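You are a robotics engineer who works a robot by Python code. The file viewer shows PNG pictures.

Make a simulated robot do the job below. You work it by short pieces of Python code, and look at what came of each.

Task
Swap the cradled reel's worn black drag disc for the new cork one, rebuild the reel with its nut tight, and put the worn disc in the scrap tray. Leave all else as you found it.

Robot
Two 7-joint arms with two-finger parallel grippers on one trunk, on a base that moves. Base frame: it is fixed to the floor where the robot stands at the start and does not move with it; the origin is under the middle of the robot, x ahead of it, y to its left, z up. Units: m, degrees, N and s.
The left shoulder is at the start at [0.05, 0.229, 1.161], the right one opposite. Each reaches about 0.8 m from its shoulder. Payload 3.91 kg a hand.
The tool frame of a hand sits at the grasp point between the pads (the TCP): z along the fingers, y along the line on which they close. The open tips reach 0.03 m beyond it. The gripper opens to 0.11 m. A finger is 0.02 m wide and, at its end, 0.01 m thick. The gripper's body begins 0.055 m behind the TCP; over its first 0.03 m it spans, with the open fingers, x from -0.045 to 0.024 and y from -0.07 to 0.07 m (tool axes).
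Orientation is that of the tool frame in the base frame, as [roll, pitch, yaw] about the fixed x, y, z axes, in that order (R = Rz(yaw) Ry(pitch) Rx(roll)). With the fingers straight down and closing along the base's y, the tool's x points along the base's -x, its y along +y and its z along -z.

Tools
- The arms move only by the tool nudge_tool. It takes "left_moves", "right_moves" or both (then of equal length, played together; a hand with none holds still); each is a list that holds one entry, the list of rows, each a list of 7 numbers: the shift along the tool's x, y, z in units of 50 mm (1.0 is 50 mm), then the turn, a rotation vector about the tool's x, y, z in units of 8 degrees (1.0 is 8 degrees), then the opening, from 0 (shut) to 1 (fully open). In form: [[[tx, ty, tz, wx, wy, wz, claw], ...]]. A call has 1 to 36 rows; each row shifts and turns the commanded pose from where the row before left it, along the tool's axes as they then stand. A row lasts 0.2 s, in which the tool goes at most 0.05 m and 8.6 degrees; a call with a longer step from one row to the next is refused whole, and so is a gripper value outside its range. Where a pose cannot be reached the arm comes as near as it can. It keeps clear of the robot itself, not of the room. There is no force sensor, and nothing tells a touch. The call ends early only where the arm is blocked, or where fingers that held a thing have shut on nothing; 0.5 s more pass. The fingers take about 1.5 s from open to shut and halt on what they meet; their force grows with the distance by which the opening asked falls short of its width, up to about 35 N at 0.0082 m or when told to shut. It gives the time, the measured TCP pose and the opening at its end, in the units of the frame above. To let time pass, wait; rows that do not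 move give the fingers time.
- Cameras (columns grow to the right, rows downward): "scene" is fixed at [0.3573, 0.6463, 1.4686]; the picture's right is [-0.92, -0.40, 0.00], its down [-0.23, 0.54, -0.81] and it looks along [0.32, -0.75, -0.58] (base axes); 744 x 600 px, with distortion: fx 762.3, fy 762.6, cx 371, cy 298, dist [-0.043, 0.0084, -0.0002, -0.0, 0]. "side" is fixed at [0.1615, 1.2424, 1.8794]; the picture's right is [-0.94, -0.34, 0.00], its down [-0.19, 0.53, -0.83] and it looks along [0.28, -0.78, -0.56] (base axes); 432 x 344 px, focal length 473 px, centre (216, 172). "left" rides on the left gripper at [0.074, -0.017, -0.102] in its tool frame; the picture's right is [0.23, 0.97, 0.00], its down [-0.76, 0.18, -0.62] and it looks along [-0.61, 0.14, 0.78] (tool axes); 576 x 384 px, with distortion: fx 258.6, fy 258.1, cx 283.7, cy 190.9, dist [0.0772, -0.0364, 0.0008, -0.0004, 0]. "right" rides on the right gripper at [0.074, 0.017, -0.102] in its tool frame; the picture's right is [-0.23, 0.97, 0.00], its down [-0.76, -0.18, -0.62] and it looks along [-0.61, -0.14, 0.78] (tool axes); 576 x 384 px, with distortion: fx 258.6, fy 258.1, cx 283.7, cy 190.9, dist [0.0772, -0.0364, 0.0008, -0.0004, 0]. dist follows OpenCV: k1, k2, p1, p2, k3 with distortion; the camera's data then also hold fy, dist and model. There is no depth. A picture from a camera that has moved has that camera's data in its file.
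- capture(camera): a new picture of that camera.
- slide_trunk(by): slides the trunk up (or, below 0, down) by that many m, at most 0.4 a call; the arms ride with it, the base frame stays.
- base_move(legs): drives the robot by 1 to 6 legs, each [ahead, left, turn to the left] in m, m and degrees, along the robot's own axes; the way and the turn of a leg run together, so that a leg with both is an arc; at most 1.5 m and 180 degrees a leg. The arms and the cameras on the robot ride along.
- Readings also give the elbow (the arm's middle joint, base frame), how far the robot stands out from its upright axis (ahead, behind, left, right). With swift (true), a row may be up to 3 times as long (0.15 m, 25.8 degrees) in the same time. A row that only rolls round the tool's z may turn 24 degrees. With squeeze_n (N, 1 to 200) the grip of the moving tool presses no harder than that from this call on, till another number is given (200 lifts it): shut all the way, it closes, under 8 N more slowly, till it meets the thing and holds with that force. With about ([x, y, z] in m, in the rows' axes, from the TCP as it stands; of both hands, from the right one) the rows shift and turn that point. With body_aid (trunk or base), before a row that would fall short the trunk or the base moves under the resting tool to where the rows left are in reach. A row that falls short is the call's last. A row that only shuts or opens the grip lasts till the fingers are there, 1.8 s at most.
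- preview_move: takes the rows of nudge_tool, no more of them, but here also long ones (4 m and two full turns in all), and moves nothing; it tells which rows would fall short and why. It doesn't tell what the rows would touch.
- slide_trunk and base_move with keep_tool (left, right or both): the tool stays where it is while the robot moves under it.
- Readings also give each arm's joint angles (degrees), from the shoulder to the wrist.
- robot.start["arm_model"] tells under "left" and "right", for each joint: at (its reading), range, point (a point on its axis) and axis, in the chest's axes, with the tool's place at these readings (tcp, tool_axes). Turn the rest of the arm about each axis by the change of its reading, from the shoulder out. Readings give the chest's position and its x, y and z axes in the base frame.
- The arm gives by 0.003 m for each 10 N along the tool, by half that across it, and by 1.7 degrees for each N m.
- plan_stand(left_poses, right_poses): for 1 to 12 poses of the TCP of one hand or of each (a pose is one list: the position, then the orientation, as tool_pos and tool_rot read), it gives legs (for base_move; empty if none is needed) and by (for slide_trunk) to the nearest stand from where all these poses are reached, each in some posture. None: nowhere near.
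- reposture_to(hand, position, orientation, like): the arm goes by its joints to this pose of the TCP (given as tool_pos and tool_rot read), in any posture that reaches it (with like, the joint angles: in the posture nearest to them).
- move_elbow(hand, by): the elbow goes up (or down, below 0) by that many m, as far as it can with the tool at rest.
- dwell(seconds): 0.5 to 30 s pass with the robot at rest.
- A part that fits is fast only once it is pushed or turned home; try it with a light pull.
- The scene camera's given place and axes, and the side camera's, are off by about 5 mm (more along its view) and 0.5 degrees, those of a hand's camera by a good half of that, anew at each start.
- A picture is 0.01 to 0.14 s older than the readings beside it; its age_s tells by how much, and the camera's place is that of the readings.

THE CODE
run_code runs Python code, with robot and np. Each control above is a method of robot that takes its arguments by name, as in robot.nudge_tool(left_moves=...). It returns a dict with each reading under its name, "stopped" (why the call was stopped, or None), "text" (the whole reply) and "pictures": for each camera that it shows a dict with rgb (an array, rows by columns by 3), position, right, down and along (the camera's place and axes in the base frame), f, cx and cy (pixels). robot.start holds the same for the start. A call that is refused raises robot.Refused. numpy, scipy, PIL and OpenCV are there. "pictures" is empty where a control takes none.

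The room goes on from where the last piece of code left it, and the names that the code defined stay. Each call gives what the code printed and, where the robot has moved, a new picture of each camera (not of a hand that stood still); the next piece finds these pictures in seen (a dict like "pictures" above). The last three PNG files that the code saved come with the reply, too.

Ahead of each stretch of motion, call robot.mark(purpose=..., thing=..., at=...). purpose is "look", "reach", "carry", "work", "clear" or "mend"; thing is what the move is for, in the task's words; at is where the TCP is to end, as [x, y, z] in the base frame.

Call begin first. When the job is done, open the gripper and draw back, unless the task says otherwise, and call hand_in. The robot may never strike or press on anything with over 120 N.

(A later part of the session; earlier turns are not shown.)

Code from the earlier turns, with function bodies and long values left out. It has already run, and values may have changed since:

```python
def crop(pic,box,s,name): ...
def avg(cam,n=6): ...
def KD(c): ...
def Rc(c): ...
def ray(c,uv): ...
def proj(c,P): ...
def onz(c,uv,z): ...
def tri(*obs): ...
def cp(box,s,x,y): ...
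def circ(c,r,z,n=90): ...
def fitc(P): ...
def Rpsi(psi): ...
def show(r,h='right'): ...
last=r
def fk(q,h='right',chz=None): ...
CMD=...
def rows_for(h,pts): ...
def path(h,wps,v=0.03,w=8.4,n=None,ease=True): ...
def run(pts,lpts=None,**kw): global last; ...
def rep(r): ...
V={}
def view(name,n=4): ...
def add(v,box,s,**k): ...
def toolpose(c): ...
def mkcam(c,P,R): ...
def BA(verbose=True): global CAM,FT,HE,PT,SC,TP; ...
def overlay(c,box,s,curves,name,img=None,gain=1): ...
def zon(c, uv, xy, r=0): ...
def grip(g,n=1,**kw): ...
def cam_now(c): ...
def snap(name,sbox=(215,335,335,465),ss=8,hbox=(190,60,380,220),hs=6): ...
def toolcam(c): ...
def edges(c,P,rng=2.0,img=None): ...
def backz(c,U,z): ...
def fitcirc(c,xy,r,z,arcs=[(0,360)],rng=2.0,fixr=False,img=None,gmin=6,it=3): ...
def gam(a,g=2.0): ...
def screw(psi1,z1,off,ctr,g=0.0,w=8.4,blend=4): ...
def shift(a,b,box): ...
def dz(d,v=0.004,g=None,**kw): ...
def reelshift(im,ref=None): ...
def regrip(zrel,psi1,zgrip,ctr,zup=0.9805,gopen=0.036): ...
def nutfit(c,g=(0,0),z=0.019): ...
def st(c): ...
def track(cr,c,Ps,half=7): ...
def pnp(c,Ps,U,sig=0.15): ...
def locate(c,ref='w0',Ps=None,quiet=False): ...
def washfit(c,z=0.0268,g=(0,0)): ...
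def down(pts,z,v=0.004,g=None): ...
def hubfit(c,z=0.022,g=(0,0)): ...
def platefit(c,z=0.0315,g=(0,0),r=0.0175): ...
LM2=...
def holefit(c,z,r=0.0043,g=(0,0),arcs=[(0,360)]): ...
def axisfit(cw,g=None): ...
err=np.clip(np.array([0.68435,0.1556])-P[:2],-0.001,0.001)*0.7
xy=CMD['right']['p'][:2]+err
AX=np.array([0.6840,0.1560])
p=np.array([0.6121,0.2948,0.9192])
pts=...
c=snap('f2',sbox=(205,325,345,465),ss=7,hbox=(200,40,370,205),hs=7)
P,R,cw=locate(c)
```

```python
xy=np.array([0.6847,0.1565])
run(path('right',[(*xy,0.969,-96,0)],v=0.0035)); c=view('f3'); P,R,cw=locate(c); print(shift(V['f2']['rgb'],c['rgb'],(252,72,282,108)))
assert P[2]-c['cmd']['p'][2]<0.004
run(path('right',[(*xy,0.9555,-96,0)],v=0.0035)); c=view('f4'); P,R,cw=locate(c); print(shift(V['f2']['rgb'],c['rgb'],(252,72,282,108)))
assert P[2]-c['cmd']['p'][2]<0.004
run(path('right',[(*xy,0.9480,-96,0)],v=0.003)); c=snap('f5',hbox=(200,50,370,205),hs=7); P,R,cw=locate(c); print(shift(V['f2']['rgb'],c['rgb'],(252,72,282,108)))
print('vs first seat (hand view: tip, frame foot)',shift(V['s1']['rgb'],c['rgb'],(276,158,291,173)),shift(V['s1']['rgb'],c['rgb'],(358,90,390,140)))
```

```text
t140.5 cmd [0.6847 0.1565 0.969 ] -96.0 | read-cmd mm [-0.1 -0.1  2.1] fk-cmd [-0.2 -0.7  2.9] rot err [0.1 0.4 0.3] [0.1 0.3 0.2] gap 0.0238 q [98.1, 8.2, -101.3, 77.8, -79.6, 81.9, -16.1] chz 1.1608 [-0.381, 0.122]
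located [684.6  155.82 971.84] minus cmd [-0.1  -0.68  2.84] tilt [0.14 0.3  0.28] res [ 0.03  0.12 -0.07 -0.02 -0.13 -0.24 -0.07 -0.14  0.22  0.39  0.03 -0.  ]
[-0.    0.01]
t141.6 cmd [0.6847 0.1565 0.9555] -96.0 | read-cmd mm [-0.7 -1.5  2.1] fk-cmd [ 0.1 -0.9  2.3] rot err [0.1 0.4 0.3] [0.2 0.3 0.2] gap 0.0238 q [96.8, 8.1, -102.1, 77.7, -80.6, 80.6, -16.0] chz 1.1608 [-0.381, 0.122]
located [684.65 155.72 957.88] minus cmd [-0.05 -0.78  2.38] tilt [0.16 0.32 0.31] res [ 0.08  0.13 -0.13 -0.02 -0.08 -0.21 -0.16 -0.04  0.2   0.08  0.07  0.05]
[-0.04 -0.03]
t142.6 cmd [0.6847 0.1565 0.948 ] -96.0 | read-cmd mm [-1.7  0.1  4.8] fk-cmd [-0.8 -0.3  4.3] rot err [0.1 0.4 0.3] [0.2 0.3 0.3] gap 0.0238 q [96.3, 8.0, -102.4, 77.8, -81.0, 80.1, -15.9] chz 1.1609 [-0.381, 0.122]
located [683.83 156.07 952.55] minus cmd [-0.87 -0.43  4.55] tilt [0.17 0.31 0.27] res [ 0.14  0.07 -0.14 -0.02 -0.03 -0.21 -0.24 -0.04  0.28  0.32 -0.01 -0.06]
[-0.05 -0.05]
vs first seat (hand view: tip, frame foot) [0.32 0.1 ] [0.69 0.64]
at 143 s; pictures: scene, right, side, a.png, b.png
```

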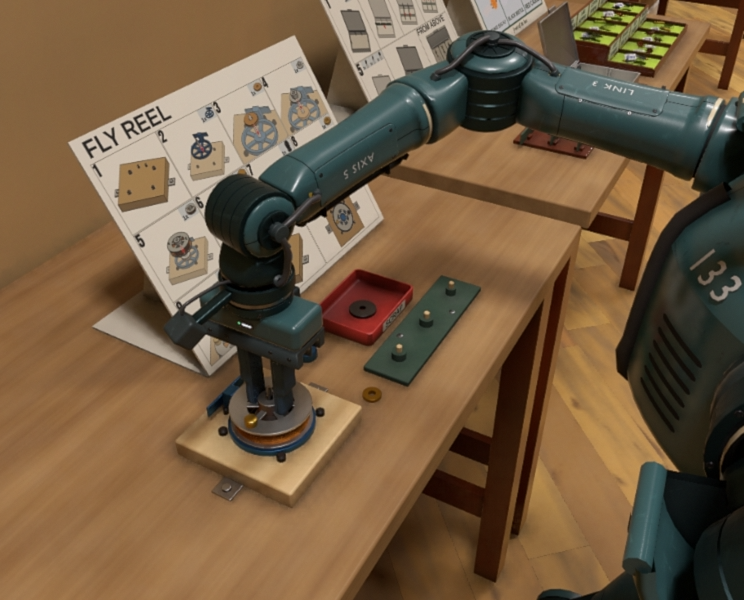

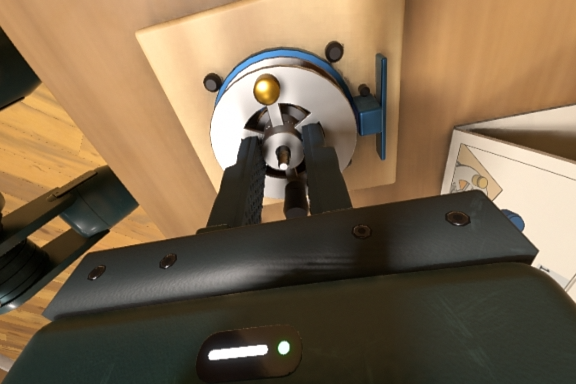

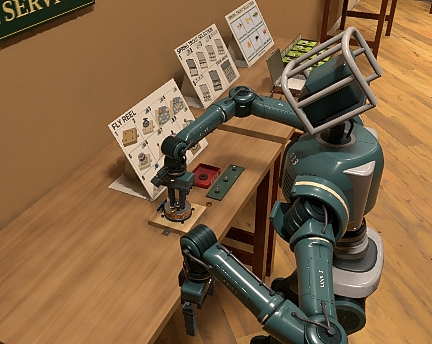

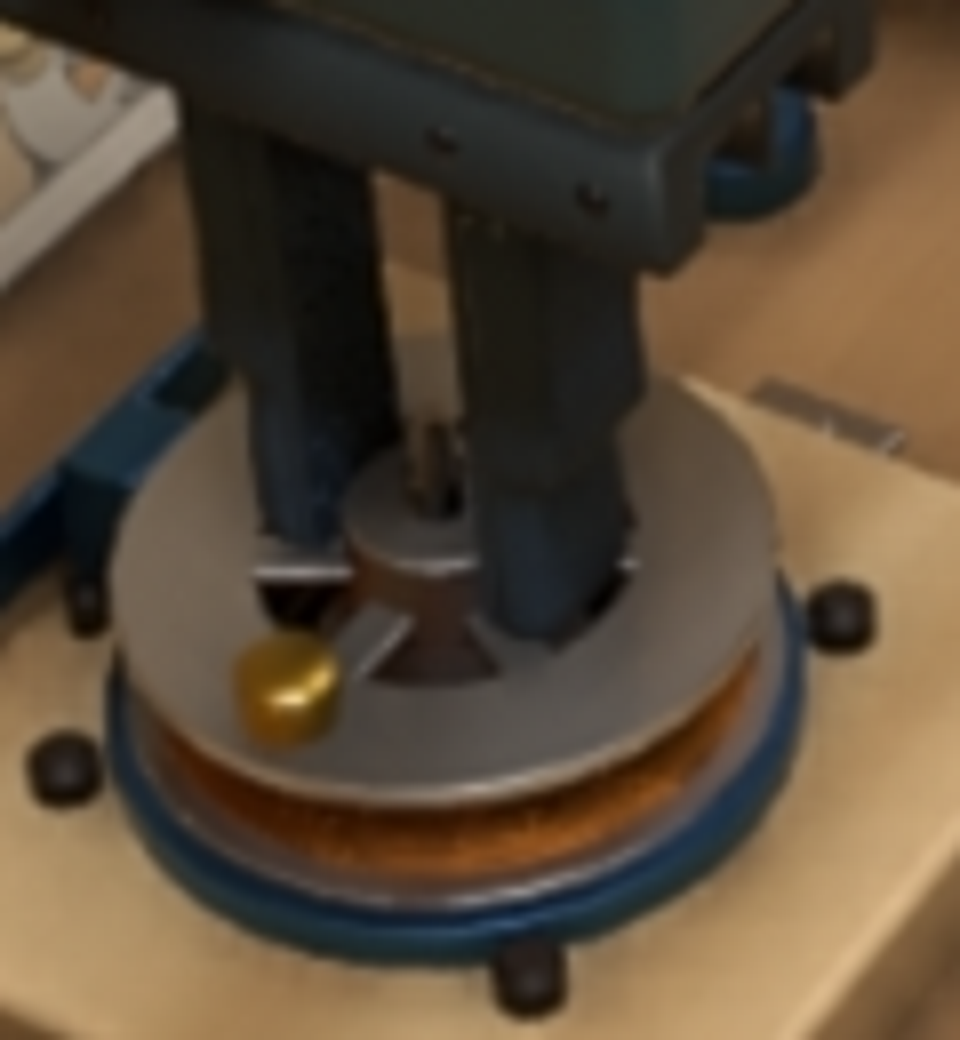

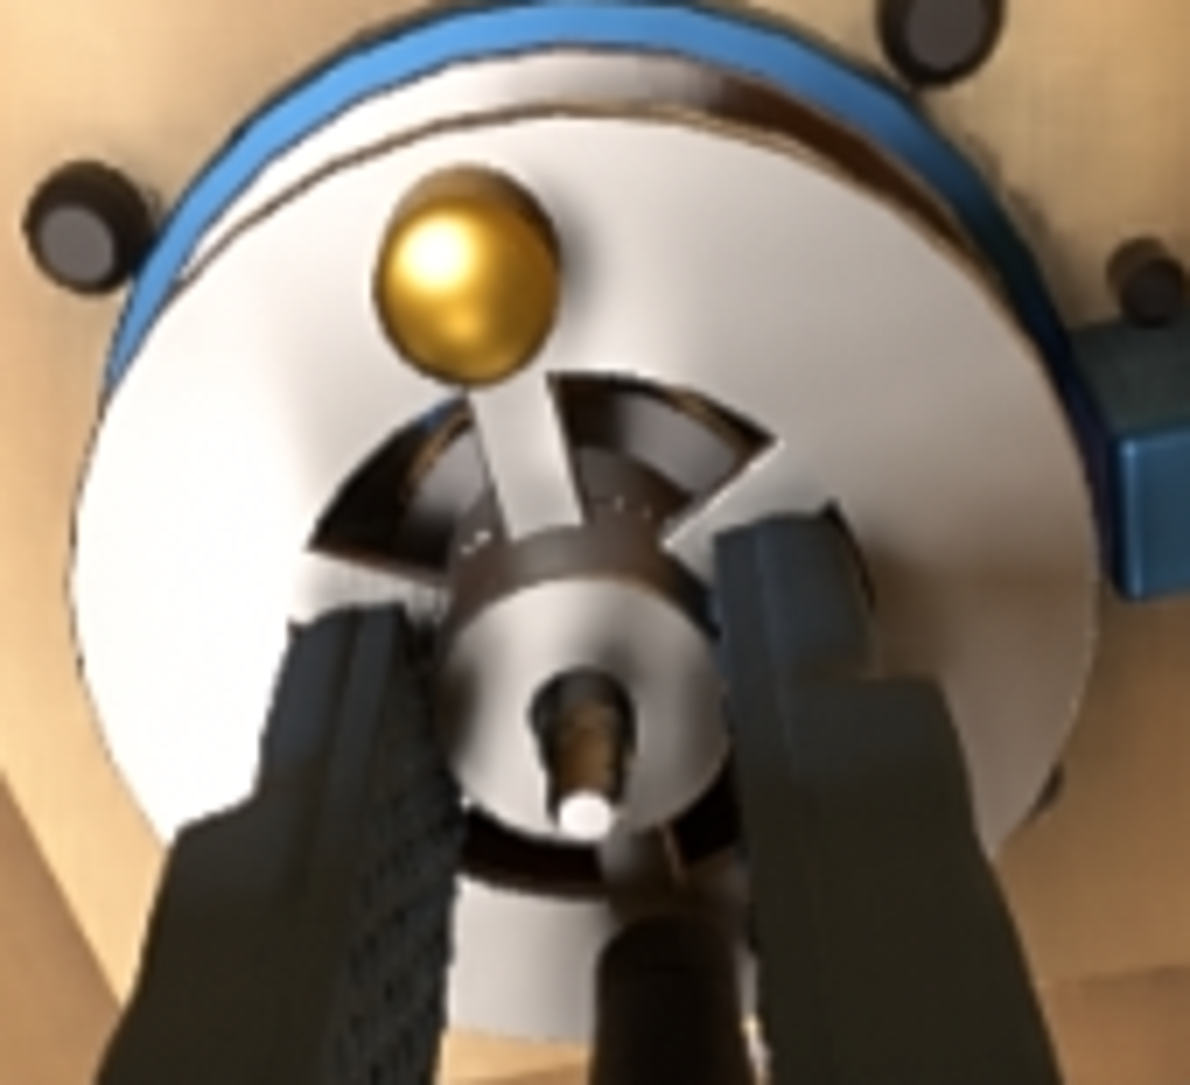

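```python
p=CMD['right']['p'].copy(); p[2]=0.9502
robot.mark(purpose='clear',thing="reel's spool",at=[float(x) for x in p])
run([(p,-96,0),(p,-96,0.035)]); c=view('f6'); P,R,cw=locate(c)
print('tip',fitcirc(cw,AX,0.002,0.9446),'before',fitcirc(V['s0']['cw'],AX,0.002,0.9446))
robot.mark(purpose='reach',thing="reel's brass washer",at=[0.6148,0.0553,0.898])
pts=down(path('right',[(p[0],p[1],0.975,-96,0.035),(0.662,0.135,0.986,-96,0.035),(0.621,0.066,0.955,-96,0.035),(0.6148,0.0553,0.910,-96,0.035)],v=0.02),0.898,v=0.004)
run(pts); c=snap('g0',sbox=(330,345,410,425),ss=12,hbox=(220,60,345,185),hs=9); print(washfit(c),toolpose(c)[0])
CAM['w5']=cam_now(V['w5']); print(toolpose(V['w5'])[0])
LM4=np.array([onz(CAM['w5'],u,z) for u,z in [((243.5,94.5),0.89),((394,77),0.875),((368,100),0.873),((416,89),0.873),((497,152),0.881),((462,166),0.881)]])
P,R,cw=locate(c,'w5',LM4)
```

```text
t143.3 cmd [0.6847 0.1565 0.9502] -96.0 | read-cmd mm [-1.7  0.1  2.5] fk-cmd [-1.4 -0.1  2.1] rot err [0.1 0.4 0.3] [0.2 0.3 0.3] gap 0.0354 q [96.3, 8.0, -102.4, 77.9, -81.0, 80.1, -15.8] chz 1.1608 [-0.381, 0.122]
located [683.82 156.08 952.49] minus cmd [-0.88 -0.42  2.29] tilt [0.16 0.31 0.26] res [ 0.15  0.07 -0.2   0.03 -0.03 -0.22 -0.24 -0.05  0.28  0.3   0.01 -0.09]
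tip (array([683.99, 155.97]), np.float64(2.05), 90, 0.06) before (array([683.79, 155.6 ]), np.float64(2.11), 90, 0.1)
t146.3 cmd [0.6148 0.0553 0.898 ] -96.0 | read-cmd mm [ 0.8 -2.   2.2] fk-cmd [ 0.3 -0.1  2.3] rot err [0.1 0.4 0.3] [0.1 0.2 0.3] gap 0.0354 q [94.4, 28.6, -108.3, 105.8, -90.4, 73.3, -7.6] chz 1.1616 [-0.381, 0.122]
((array([-0.93, -1.1 ]), np.float64(10.68), 50, 0.06), (array([-0.85, -1.02]), np.float64(4.25), 55, 0.0)) [0.6155 0.0542 0.9005]
[0.614  0.0545 0.9004]
located [615.03  55.01 900.17] minus cmd [ 0.23 -0.29  2.17] tilt [0.09 0.29 0.32] res [ 0.13 -0.18 -0.18  0.32 -0.36  0.09  0.15 -0.28  0.1  -0.14  0.04  0.19]
at 146 s; pictures: scene, right, side, a.png, b.png
```

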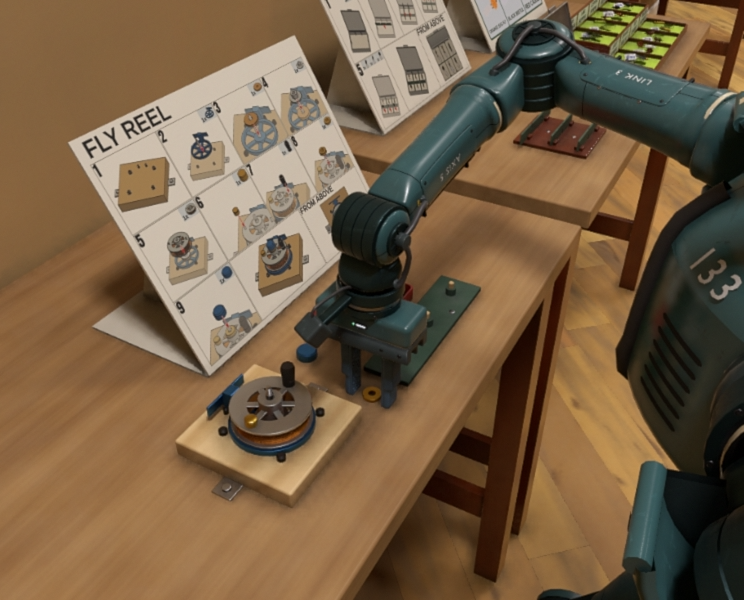

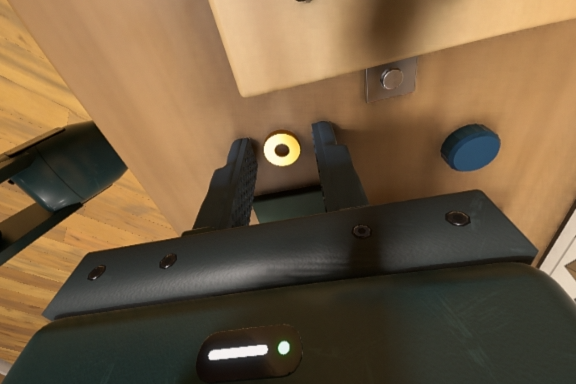

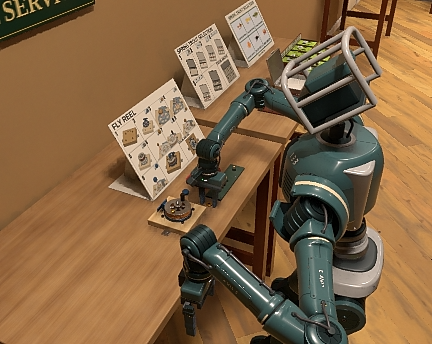

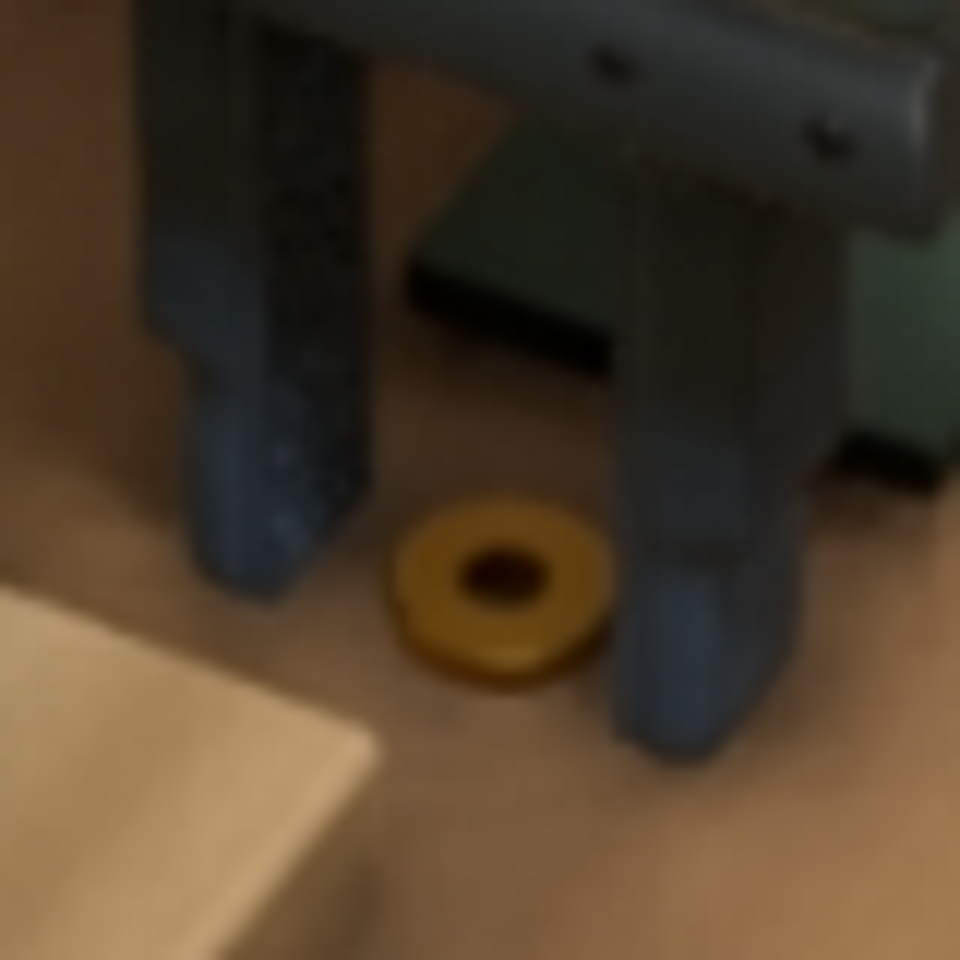

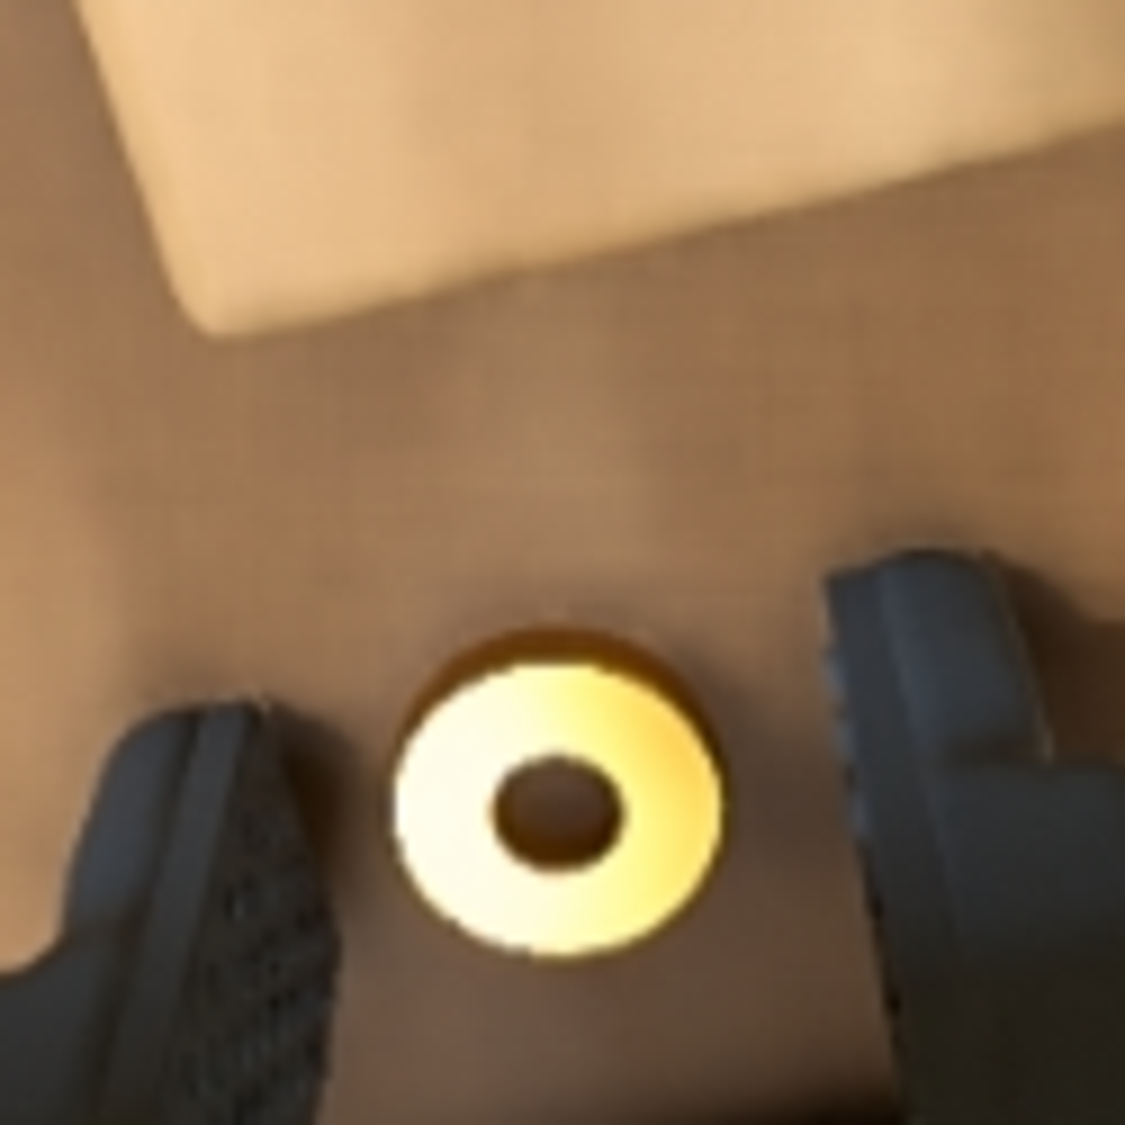

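```python
p=np.array([0.6139,0.0546,0.8983])
run([(p,-96,0.030),(p,-96,0),(p,-96,0)],squeeze_n=15); c=view('g1'); print(washfit(c)); assert 0.020<last['right_finger_gap']<0.0222
robot.mark(purpose='carry',thing="reel's brass washer",at=[0.6845,0.1566,0.958])
pts=down(path('right',[(p[0],p[1],0.92,-96,0),(0.62,0.068,0.96,-96,0),(0.66,0.135,0.989,-96,0),(0.6845,0.1566,0.984,-96,0)],v=0.02),0.977)
run(pts); c=snap('g2',sbox=(235,355,305,435),ss=13,hbox=(220,60,345,185),hs=9); P,R,cw=locate(c); w=washfit(c); print(w)
print('hole world',P+R.apply([w[1][0][0]*1e-3,w[1][0][1]*1e-3,0.0306]))
```

```text
t147.5 cmd [0.6139 0.0546 0.8983] -96.0 | read-cmd mm [ 0.4 -1.6  3.7] fk-cmd [-0.7  0.1  2. ] rot err [0.1 0.4 0.2] [0.2 0.3 0.3] gap 0.0212 q [94.4, 28.8, -108.3, 106.2, -90.4, 73.3, -7.4] chz 1.1616 [-0.381, 0.122]
((array([-0.01, -0.09]), np.float64(10.67), 50, 0.06), (array([ 0.11, -0.08]), np.float64(4.22), 55, 0.06))
t150.3 cmd [0.6845 0.1566 0.977 ] -96.0 | read-cmd mm [-1.2  0.1  2.7] fk-cmd [-1.2  1.2  2.7] rot err [0.1 0.4 0.3] [0.2 0.2 0.3] gap 0.0212 q [98.1, 8.2, -99.8, 77.9, -80.0, 83.2, -15.8] chz 1.1616 [-0.381, 0.122]
located [683.58 157.33 980.04] minus cmd [-0.92  0.73  3.04] tilt [0.15 0.32 0.27] res [ 0.09  0.18 -0.13  0.08  0.04 -0.1  -0.15 -0.15  0.08 -0.06  0.02  0.08]
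((array([-0.04, -0.13]), np.float64(10.63), 43, 0.06), (array([ 0.04, -0.05]), np.float64(4.36), 53, 0.07))
hole world [0.6834 0.1575 0.9494]
at 150 s; pictures: scene, right, side, a.png, b.png
```

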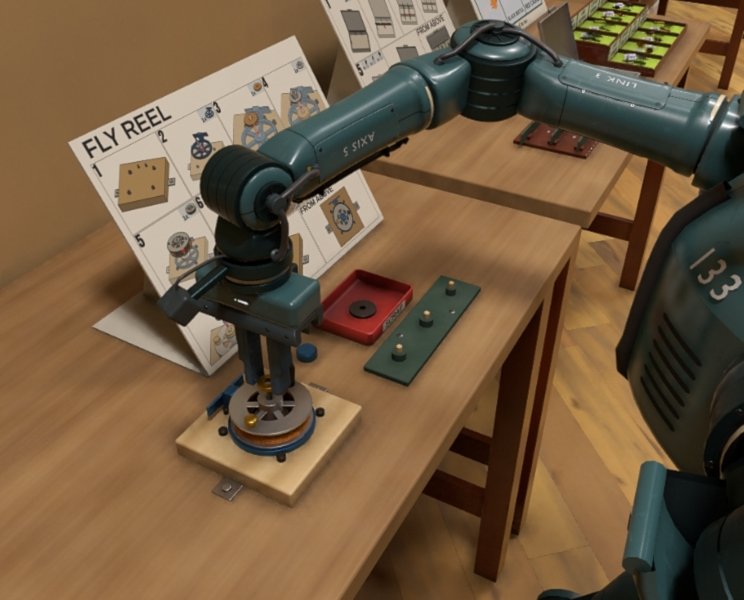

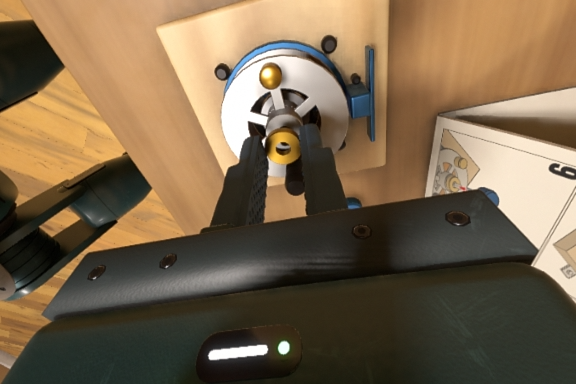

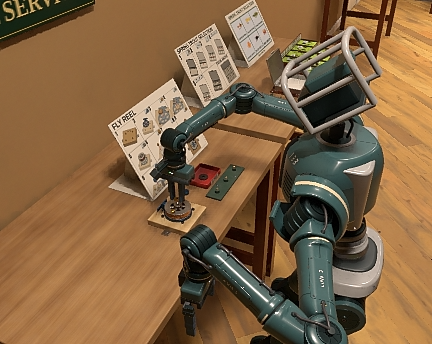

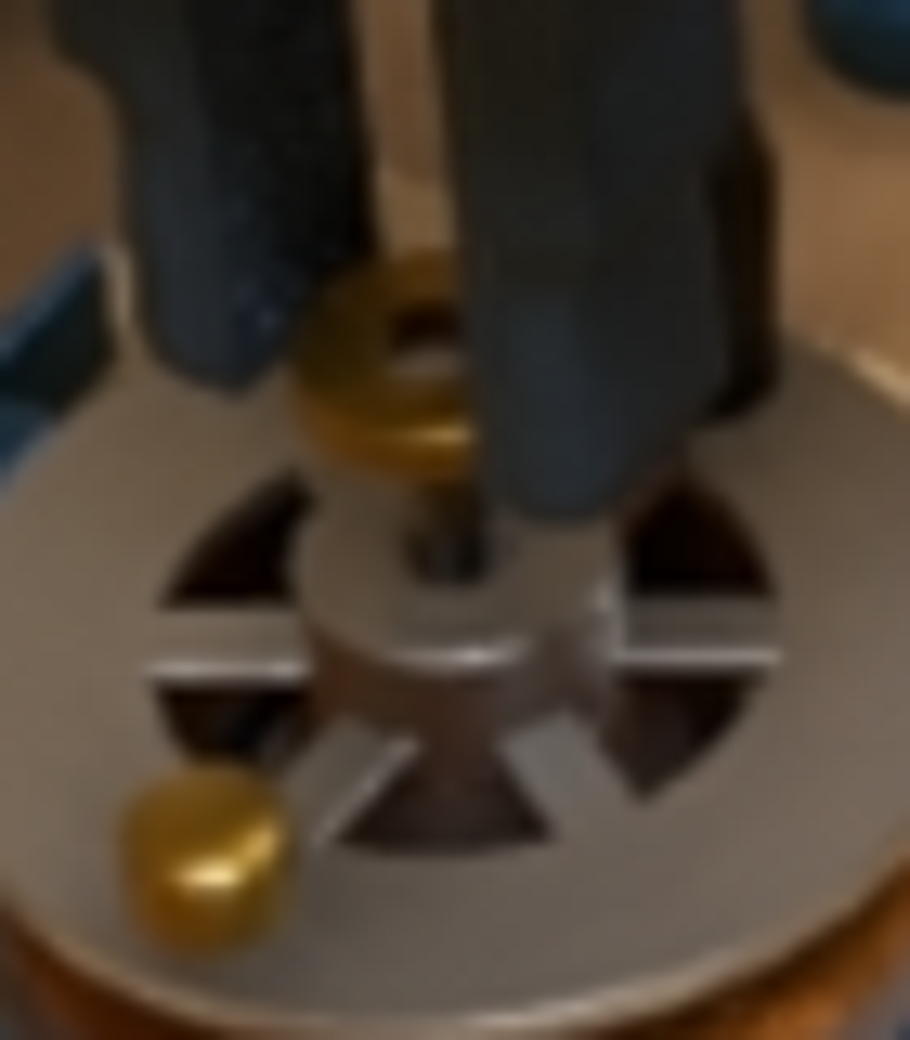

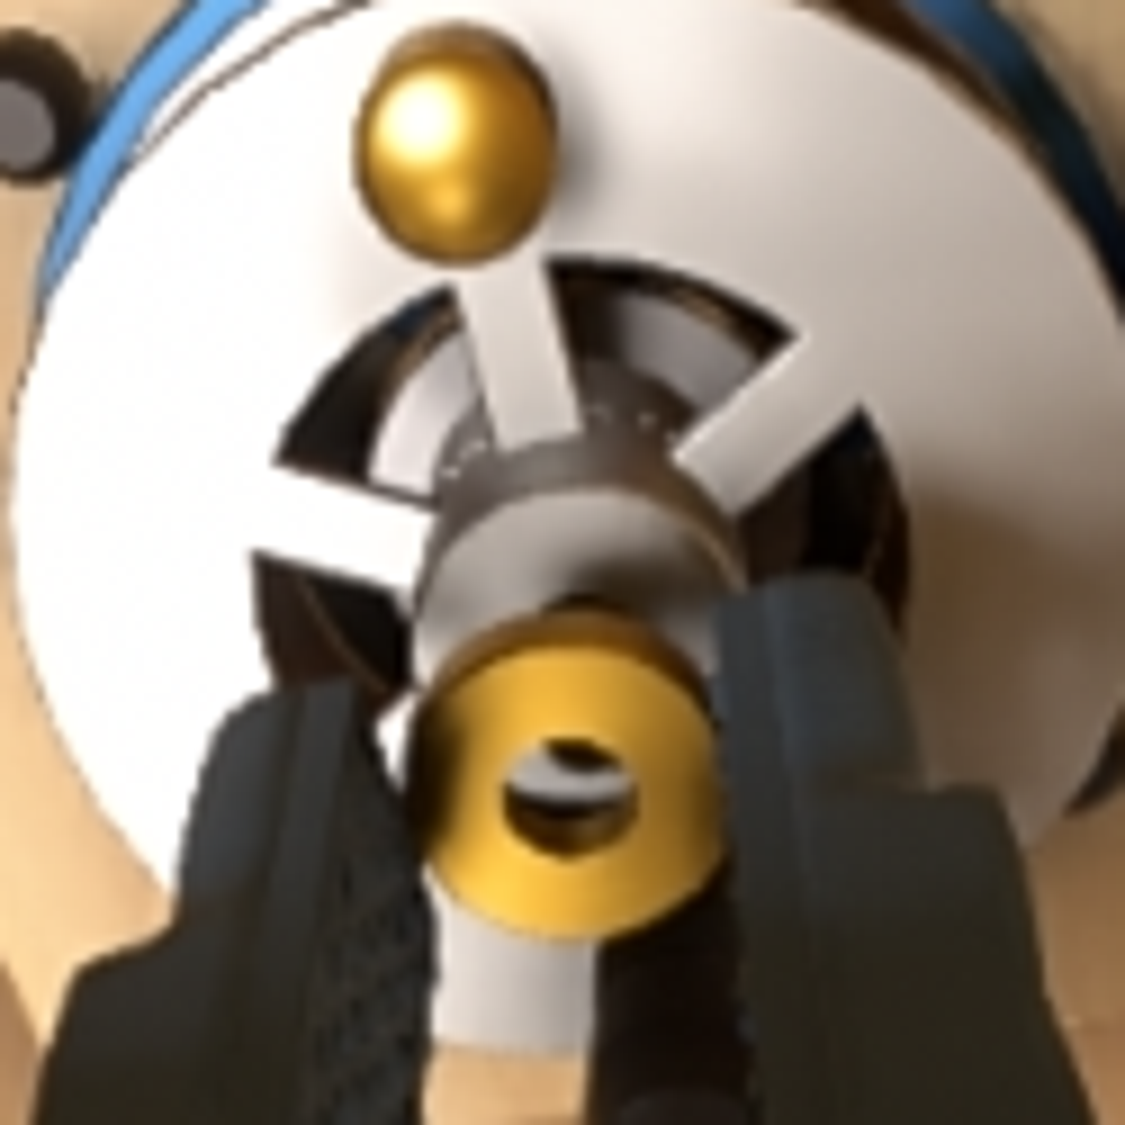

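```python
AX=np.array([0.68395,0.1561])
run(down([(np.array([0.6849,0.1555,0.9745]),-96,0)],0.9665,v=0.003)); c=view('g3'); P,R,cw=locate(c); w=washfit(c); print(w)
assert abs(w[0][0][0])<0.6 and P[2]-c['cmd']['p'][2]<0.004
H=P+R.apply([0,0,0.0306]); err=np.clip(AX-H[:2],-0.001,0.001)*0.8; print(err); xy=CMD['right']['p'][:2]+err
run(down([(np.r_[xy,0.964],-96,0)],0.9573,v=0.0025)); c=snap('g4',sbox=(235,365,305,435),ss=14,hbox=(220,70,345,195),hs=9); P,R,cw=locate(c); print(washfit(c))
```

```text
t151.3 cmd [0.6849 0.1555 0.9665] -96.0 | read-cmd mm [-0.9 -0.1  0.5] fk-cmd [-1.  -0.1  1.3] rot err [0.1 0.4 0.3] [0.1 0.3 0.3] gap 0.0212 q [98.0, 8.2, -101.9, 78.0, -79.6, 81.3, -16.1] chz 1.1613 [-0.381, 0.122]
located [684.36 155.27 968.52] minus cmd [-0.54 -0.23  2.02] tilt [0.14 0.31 0.28] res [ 0.02  0.09  0.08 -0.    0.06 -0.22 -0.17 -0.05  0.13  0.07 -0.15  0.16]
((array([0.02, 0.02]), np.float64(10.54), 45, 0.07), (array([ 0.05, -0.04]), np.float64(4.31), 53, 0.06))
[-0.0002  0.0006]
t152.3 cmd [0.6847 0.1561 0.9573] -96.0 | read-cmd mm [ 0.1 -0.6  3.8] fk-cmd [-0.7  0.   3.7] rot err [0.2 0.3 0.2] [0.2 0.3 0.2] gap 0.0212 q [97.3, 8.1, -102.2, 77.9, -80.1, 80.6, -15.9] chz 1.1613 [-0.381, 0.122]
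located [684.19 155.96 961.73] minus cmd [-0.52 -0.15  4.43] tilt [0.2  0.27 0.24] res [ 0.15  0.14 -0.01  0.01 -0.07 -0.12 -0.27 -0.17  0.06  0.16  0.07 -0.  ]
((array([-0.09, -0.14]), np.float64(10.68), 45, 0.08), (array([0.09, 0.02]), np.float64(4.35), 50, 0.06))
at 152 s; pictures: scene, right, side, a.png, b.png
```

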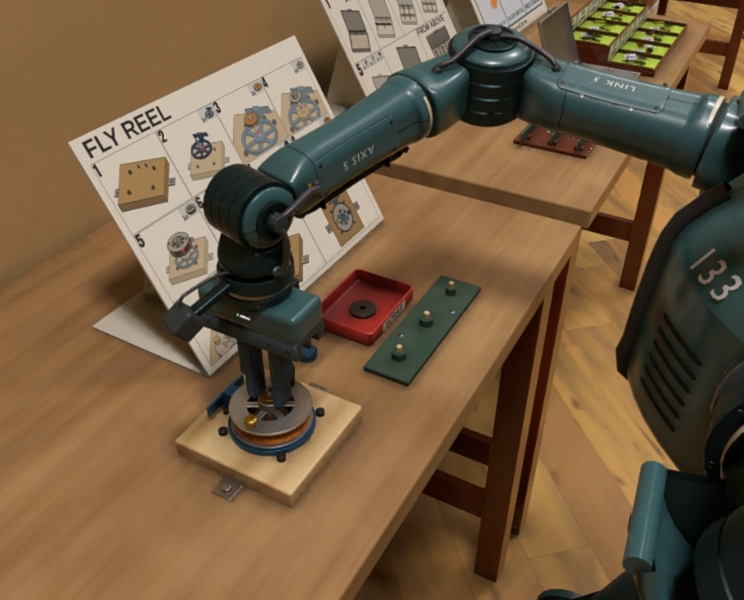

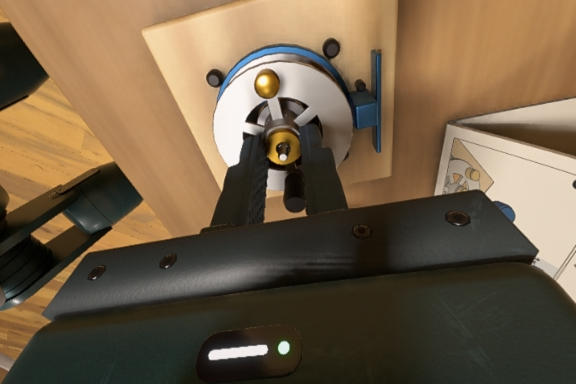

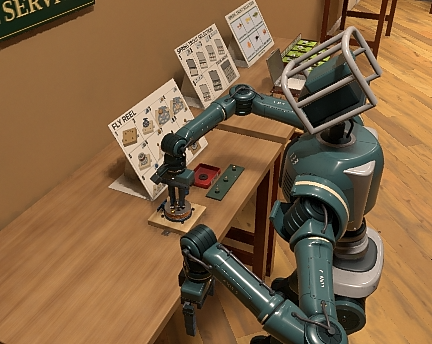

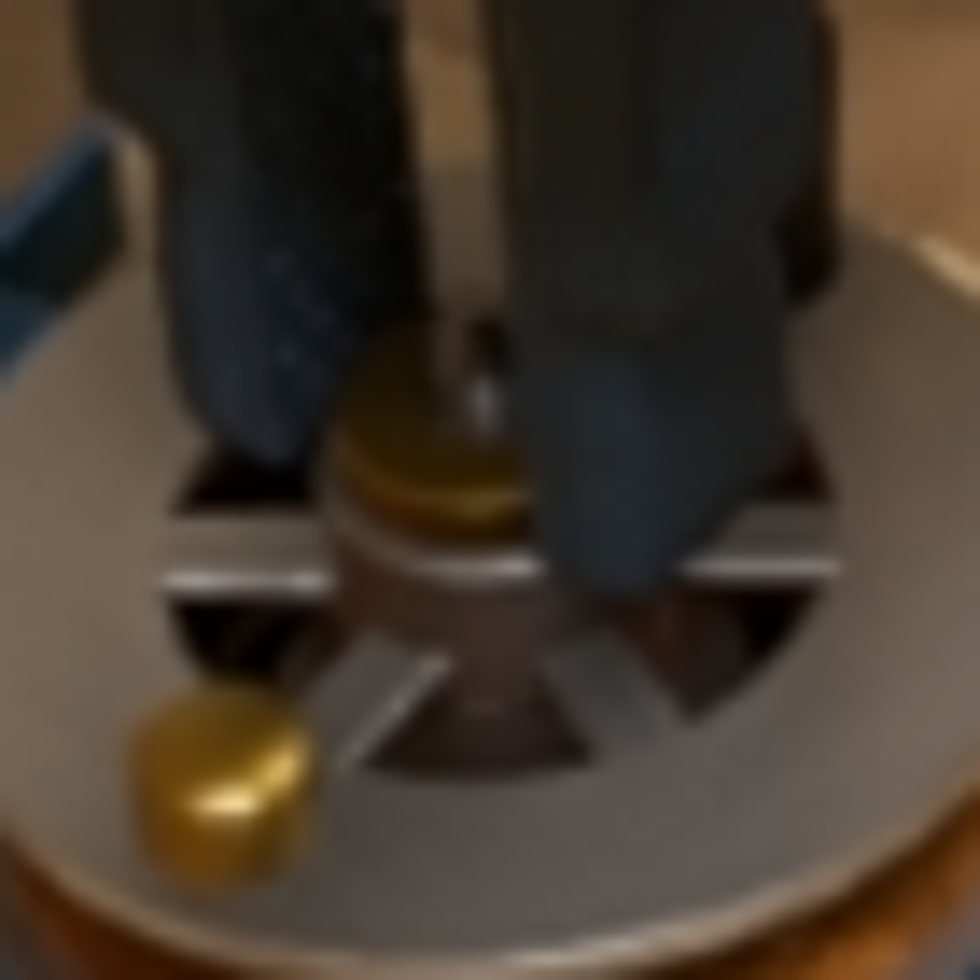

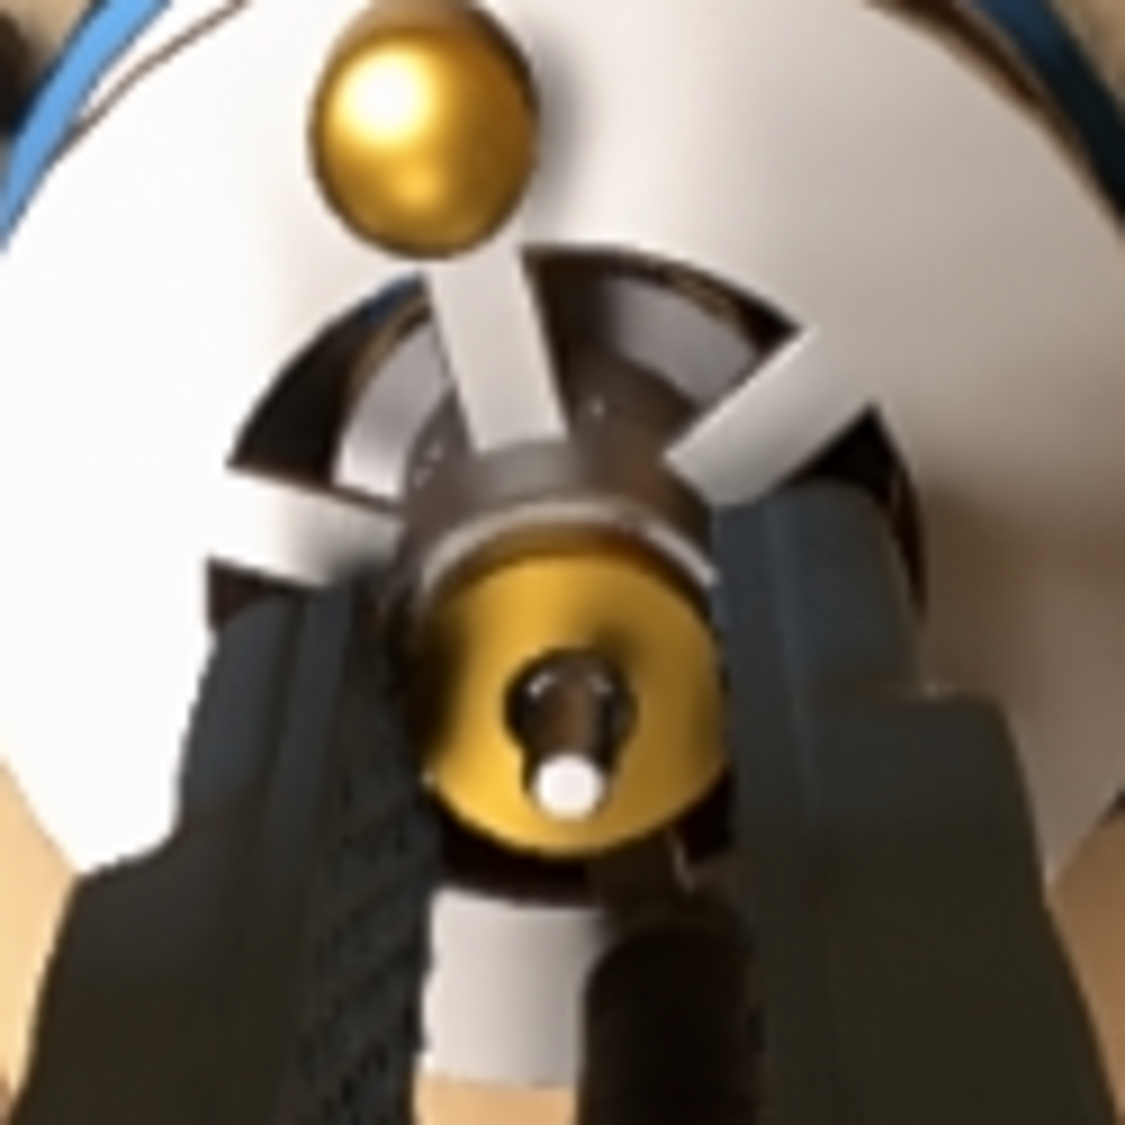

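```python
p=CMD['right']['p'].copy(); p[2]=0.9593
robot.mark(purpose='clear',thing="reel's brass washer",at=[float(x) for x in p])
run([(p,-96,0),(p,-96,0.036)]); c=view('g5'); P,R,cw=locate(c)
print('tip',fitcirc(cw,AX,0.002,0.9446),'before',fitcirc(V['w1']['cw'],AX,0.002,0.9446),'washer',fitcirc(cw,AX,0.0107,0.9348),fitcirc(V['w1']['cw'],AX,0.0107,0.9348)); crop(c,(220,70,345,195),9,'c.png')
robot.mark(purpose='reach',thing="reel's nut",at=[0.7143,0.0217,0.899])
pts=down(path('right',[(p[0],p[1],0.977,-96,0.036),(0.689,0.138,0.988,-91,0.036),(0.709,0.05,0.965,-64,0.036),(0.7143,0.0217,0.912,-56,0.036)],v=0.02),0.899,v=0.0045)
run(pts); c=snap('m0',sbox=(270,310,350,390),ss=12,hbox=(220,70,345,195),hs=9); print(nutfit(c),nutfit(V['p2']))
LM5=np.array([PT[k] for k in ['sFL','sBL','pegB','screw','tRf','tRb','cBR','bc']])
locate(V['p2'],'p0',LM5); P,R,cw=locate(c,'p0',LM5)
print('nut world',fitcirc(cw,(0.714,0.0218),0.011,0.882),fitcirc(V['g0']['cw'],(0.714,0.0218),0.011,0.882),fitcirc(V['p2']['cw'],(0.714,0.0218),0.011,0.882))
```

```text
t153.0 cmd [0.6847 0.1561 0.9593] -96.0 | read-cmd mm [-0.  -0.6  1.6] fk-cmd [-0.7  0.   1.7] rot err [0.2 0.4 0.2] [0.2 0.3 0.2] gap 0.0366 q [97.3, 8.1, -102.2, 77.9, -80.1, 80.6, -15.9] chz 1.1613 [-0.381, 0.122]
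located [684.08 156.03 961.56] minus cmd [-0.62 -0.07  2.26] tilt [0.17 0.29 0.25] res [ 0.19  0.1  -0.03  0.08 -0.09 -0.13 -0.24 -0.11 -0.02  0.08  0.14  0.01]
tip (array([684.07, 156.13]), np.float64(2.0), 90, 0.06) before (array([683.99, 155.78]), np.float64(2.0), 90, 0.06) washer (array([684.13, 155.84]), np.float64(10.75), 82, 0.08) (array([683.63, 155.91]), np.float64(10.64), 77, 0.07)
t155.9 cmd [0.7143 0.0217 0.899 ] -56.0 | read-cmd mm [-0.6 -0.5  1.5] fk-cmd [-0.9 -0.4  2.1] rot err [-0.   0.  -0.2] [ 0.1  0.1 -0.1] gap 0.0366 q [90.6, 26.8, -103.7, 83.4, -87.8, 76.7, -67.5] chz 1.1613 [-0.381, 0.122]
(array([0.27, 0.64]), np.float64(10.87), 40, 0.06) (array([1.27, 0.11]), np.float64(10.84), 40, 0.05)
located [714.55  20.94 900.96] minus cmd [-0.45 -1.06  0.46] tilt [0.26 0.15 0.3 ] res [-0.01 -0.07 -0.11  0.28 -0.05 -0.02  0.2  -0.02  0.06 -0.19  0.15 -0.12 -0.21  0.5   0.04 -0.16]
located [713.55  21.58 901.26] minus cmd [-0.75 -0.12  2.26] tilt [ 0.16  0.03 -0.01] res [-0.05 -0.01 -0.07  0.22 -0.04 -0.03  0.18 -0.03  0.02 -0.15  0.17 -0.13 -0.25  0.46  0.11 -0.21]
nut world (array([713.95,  22.06]), np.float64(10.88), 82, 0.06) (array([713.27,  22.91]), np.float64(10.82), 81, 0.05) (array([713.87,  22.11]), np.float64(10.84), 83, 0.06)
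at 156 s; pictures: scene, right, side, c.png, a.png, b.png
```

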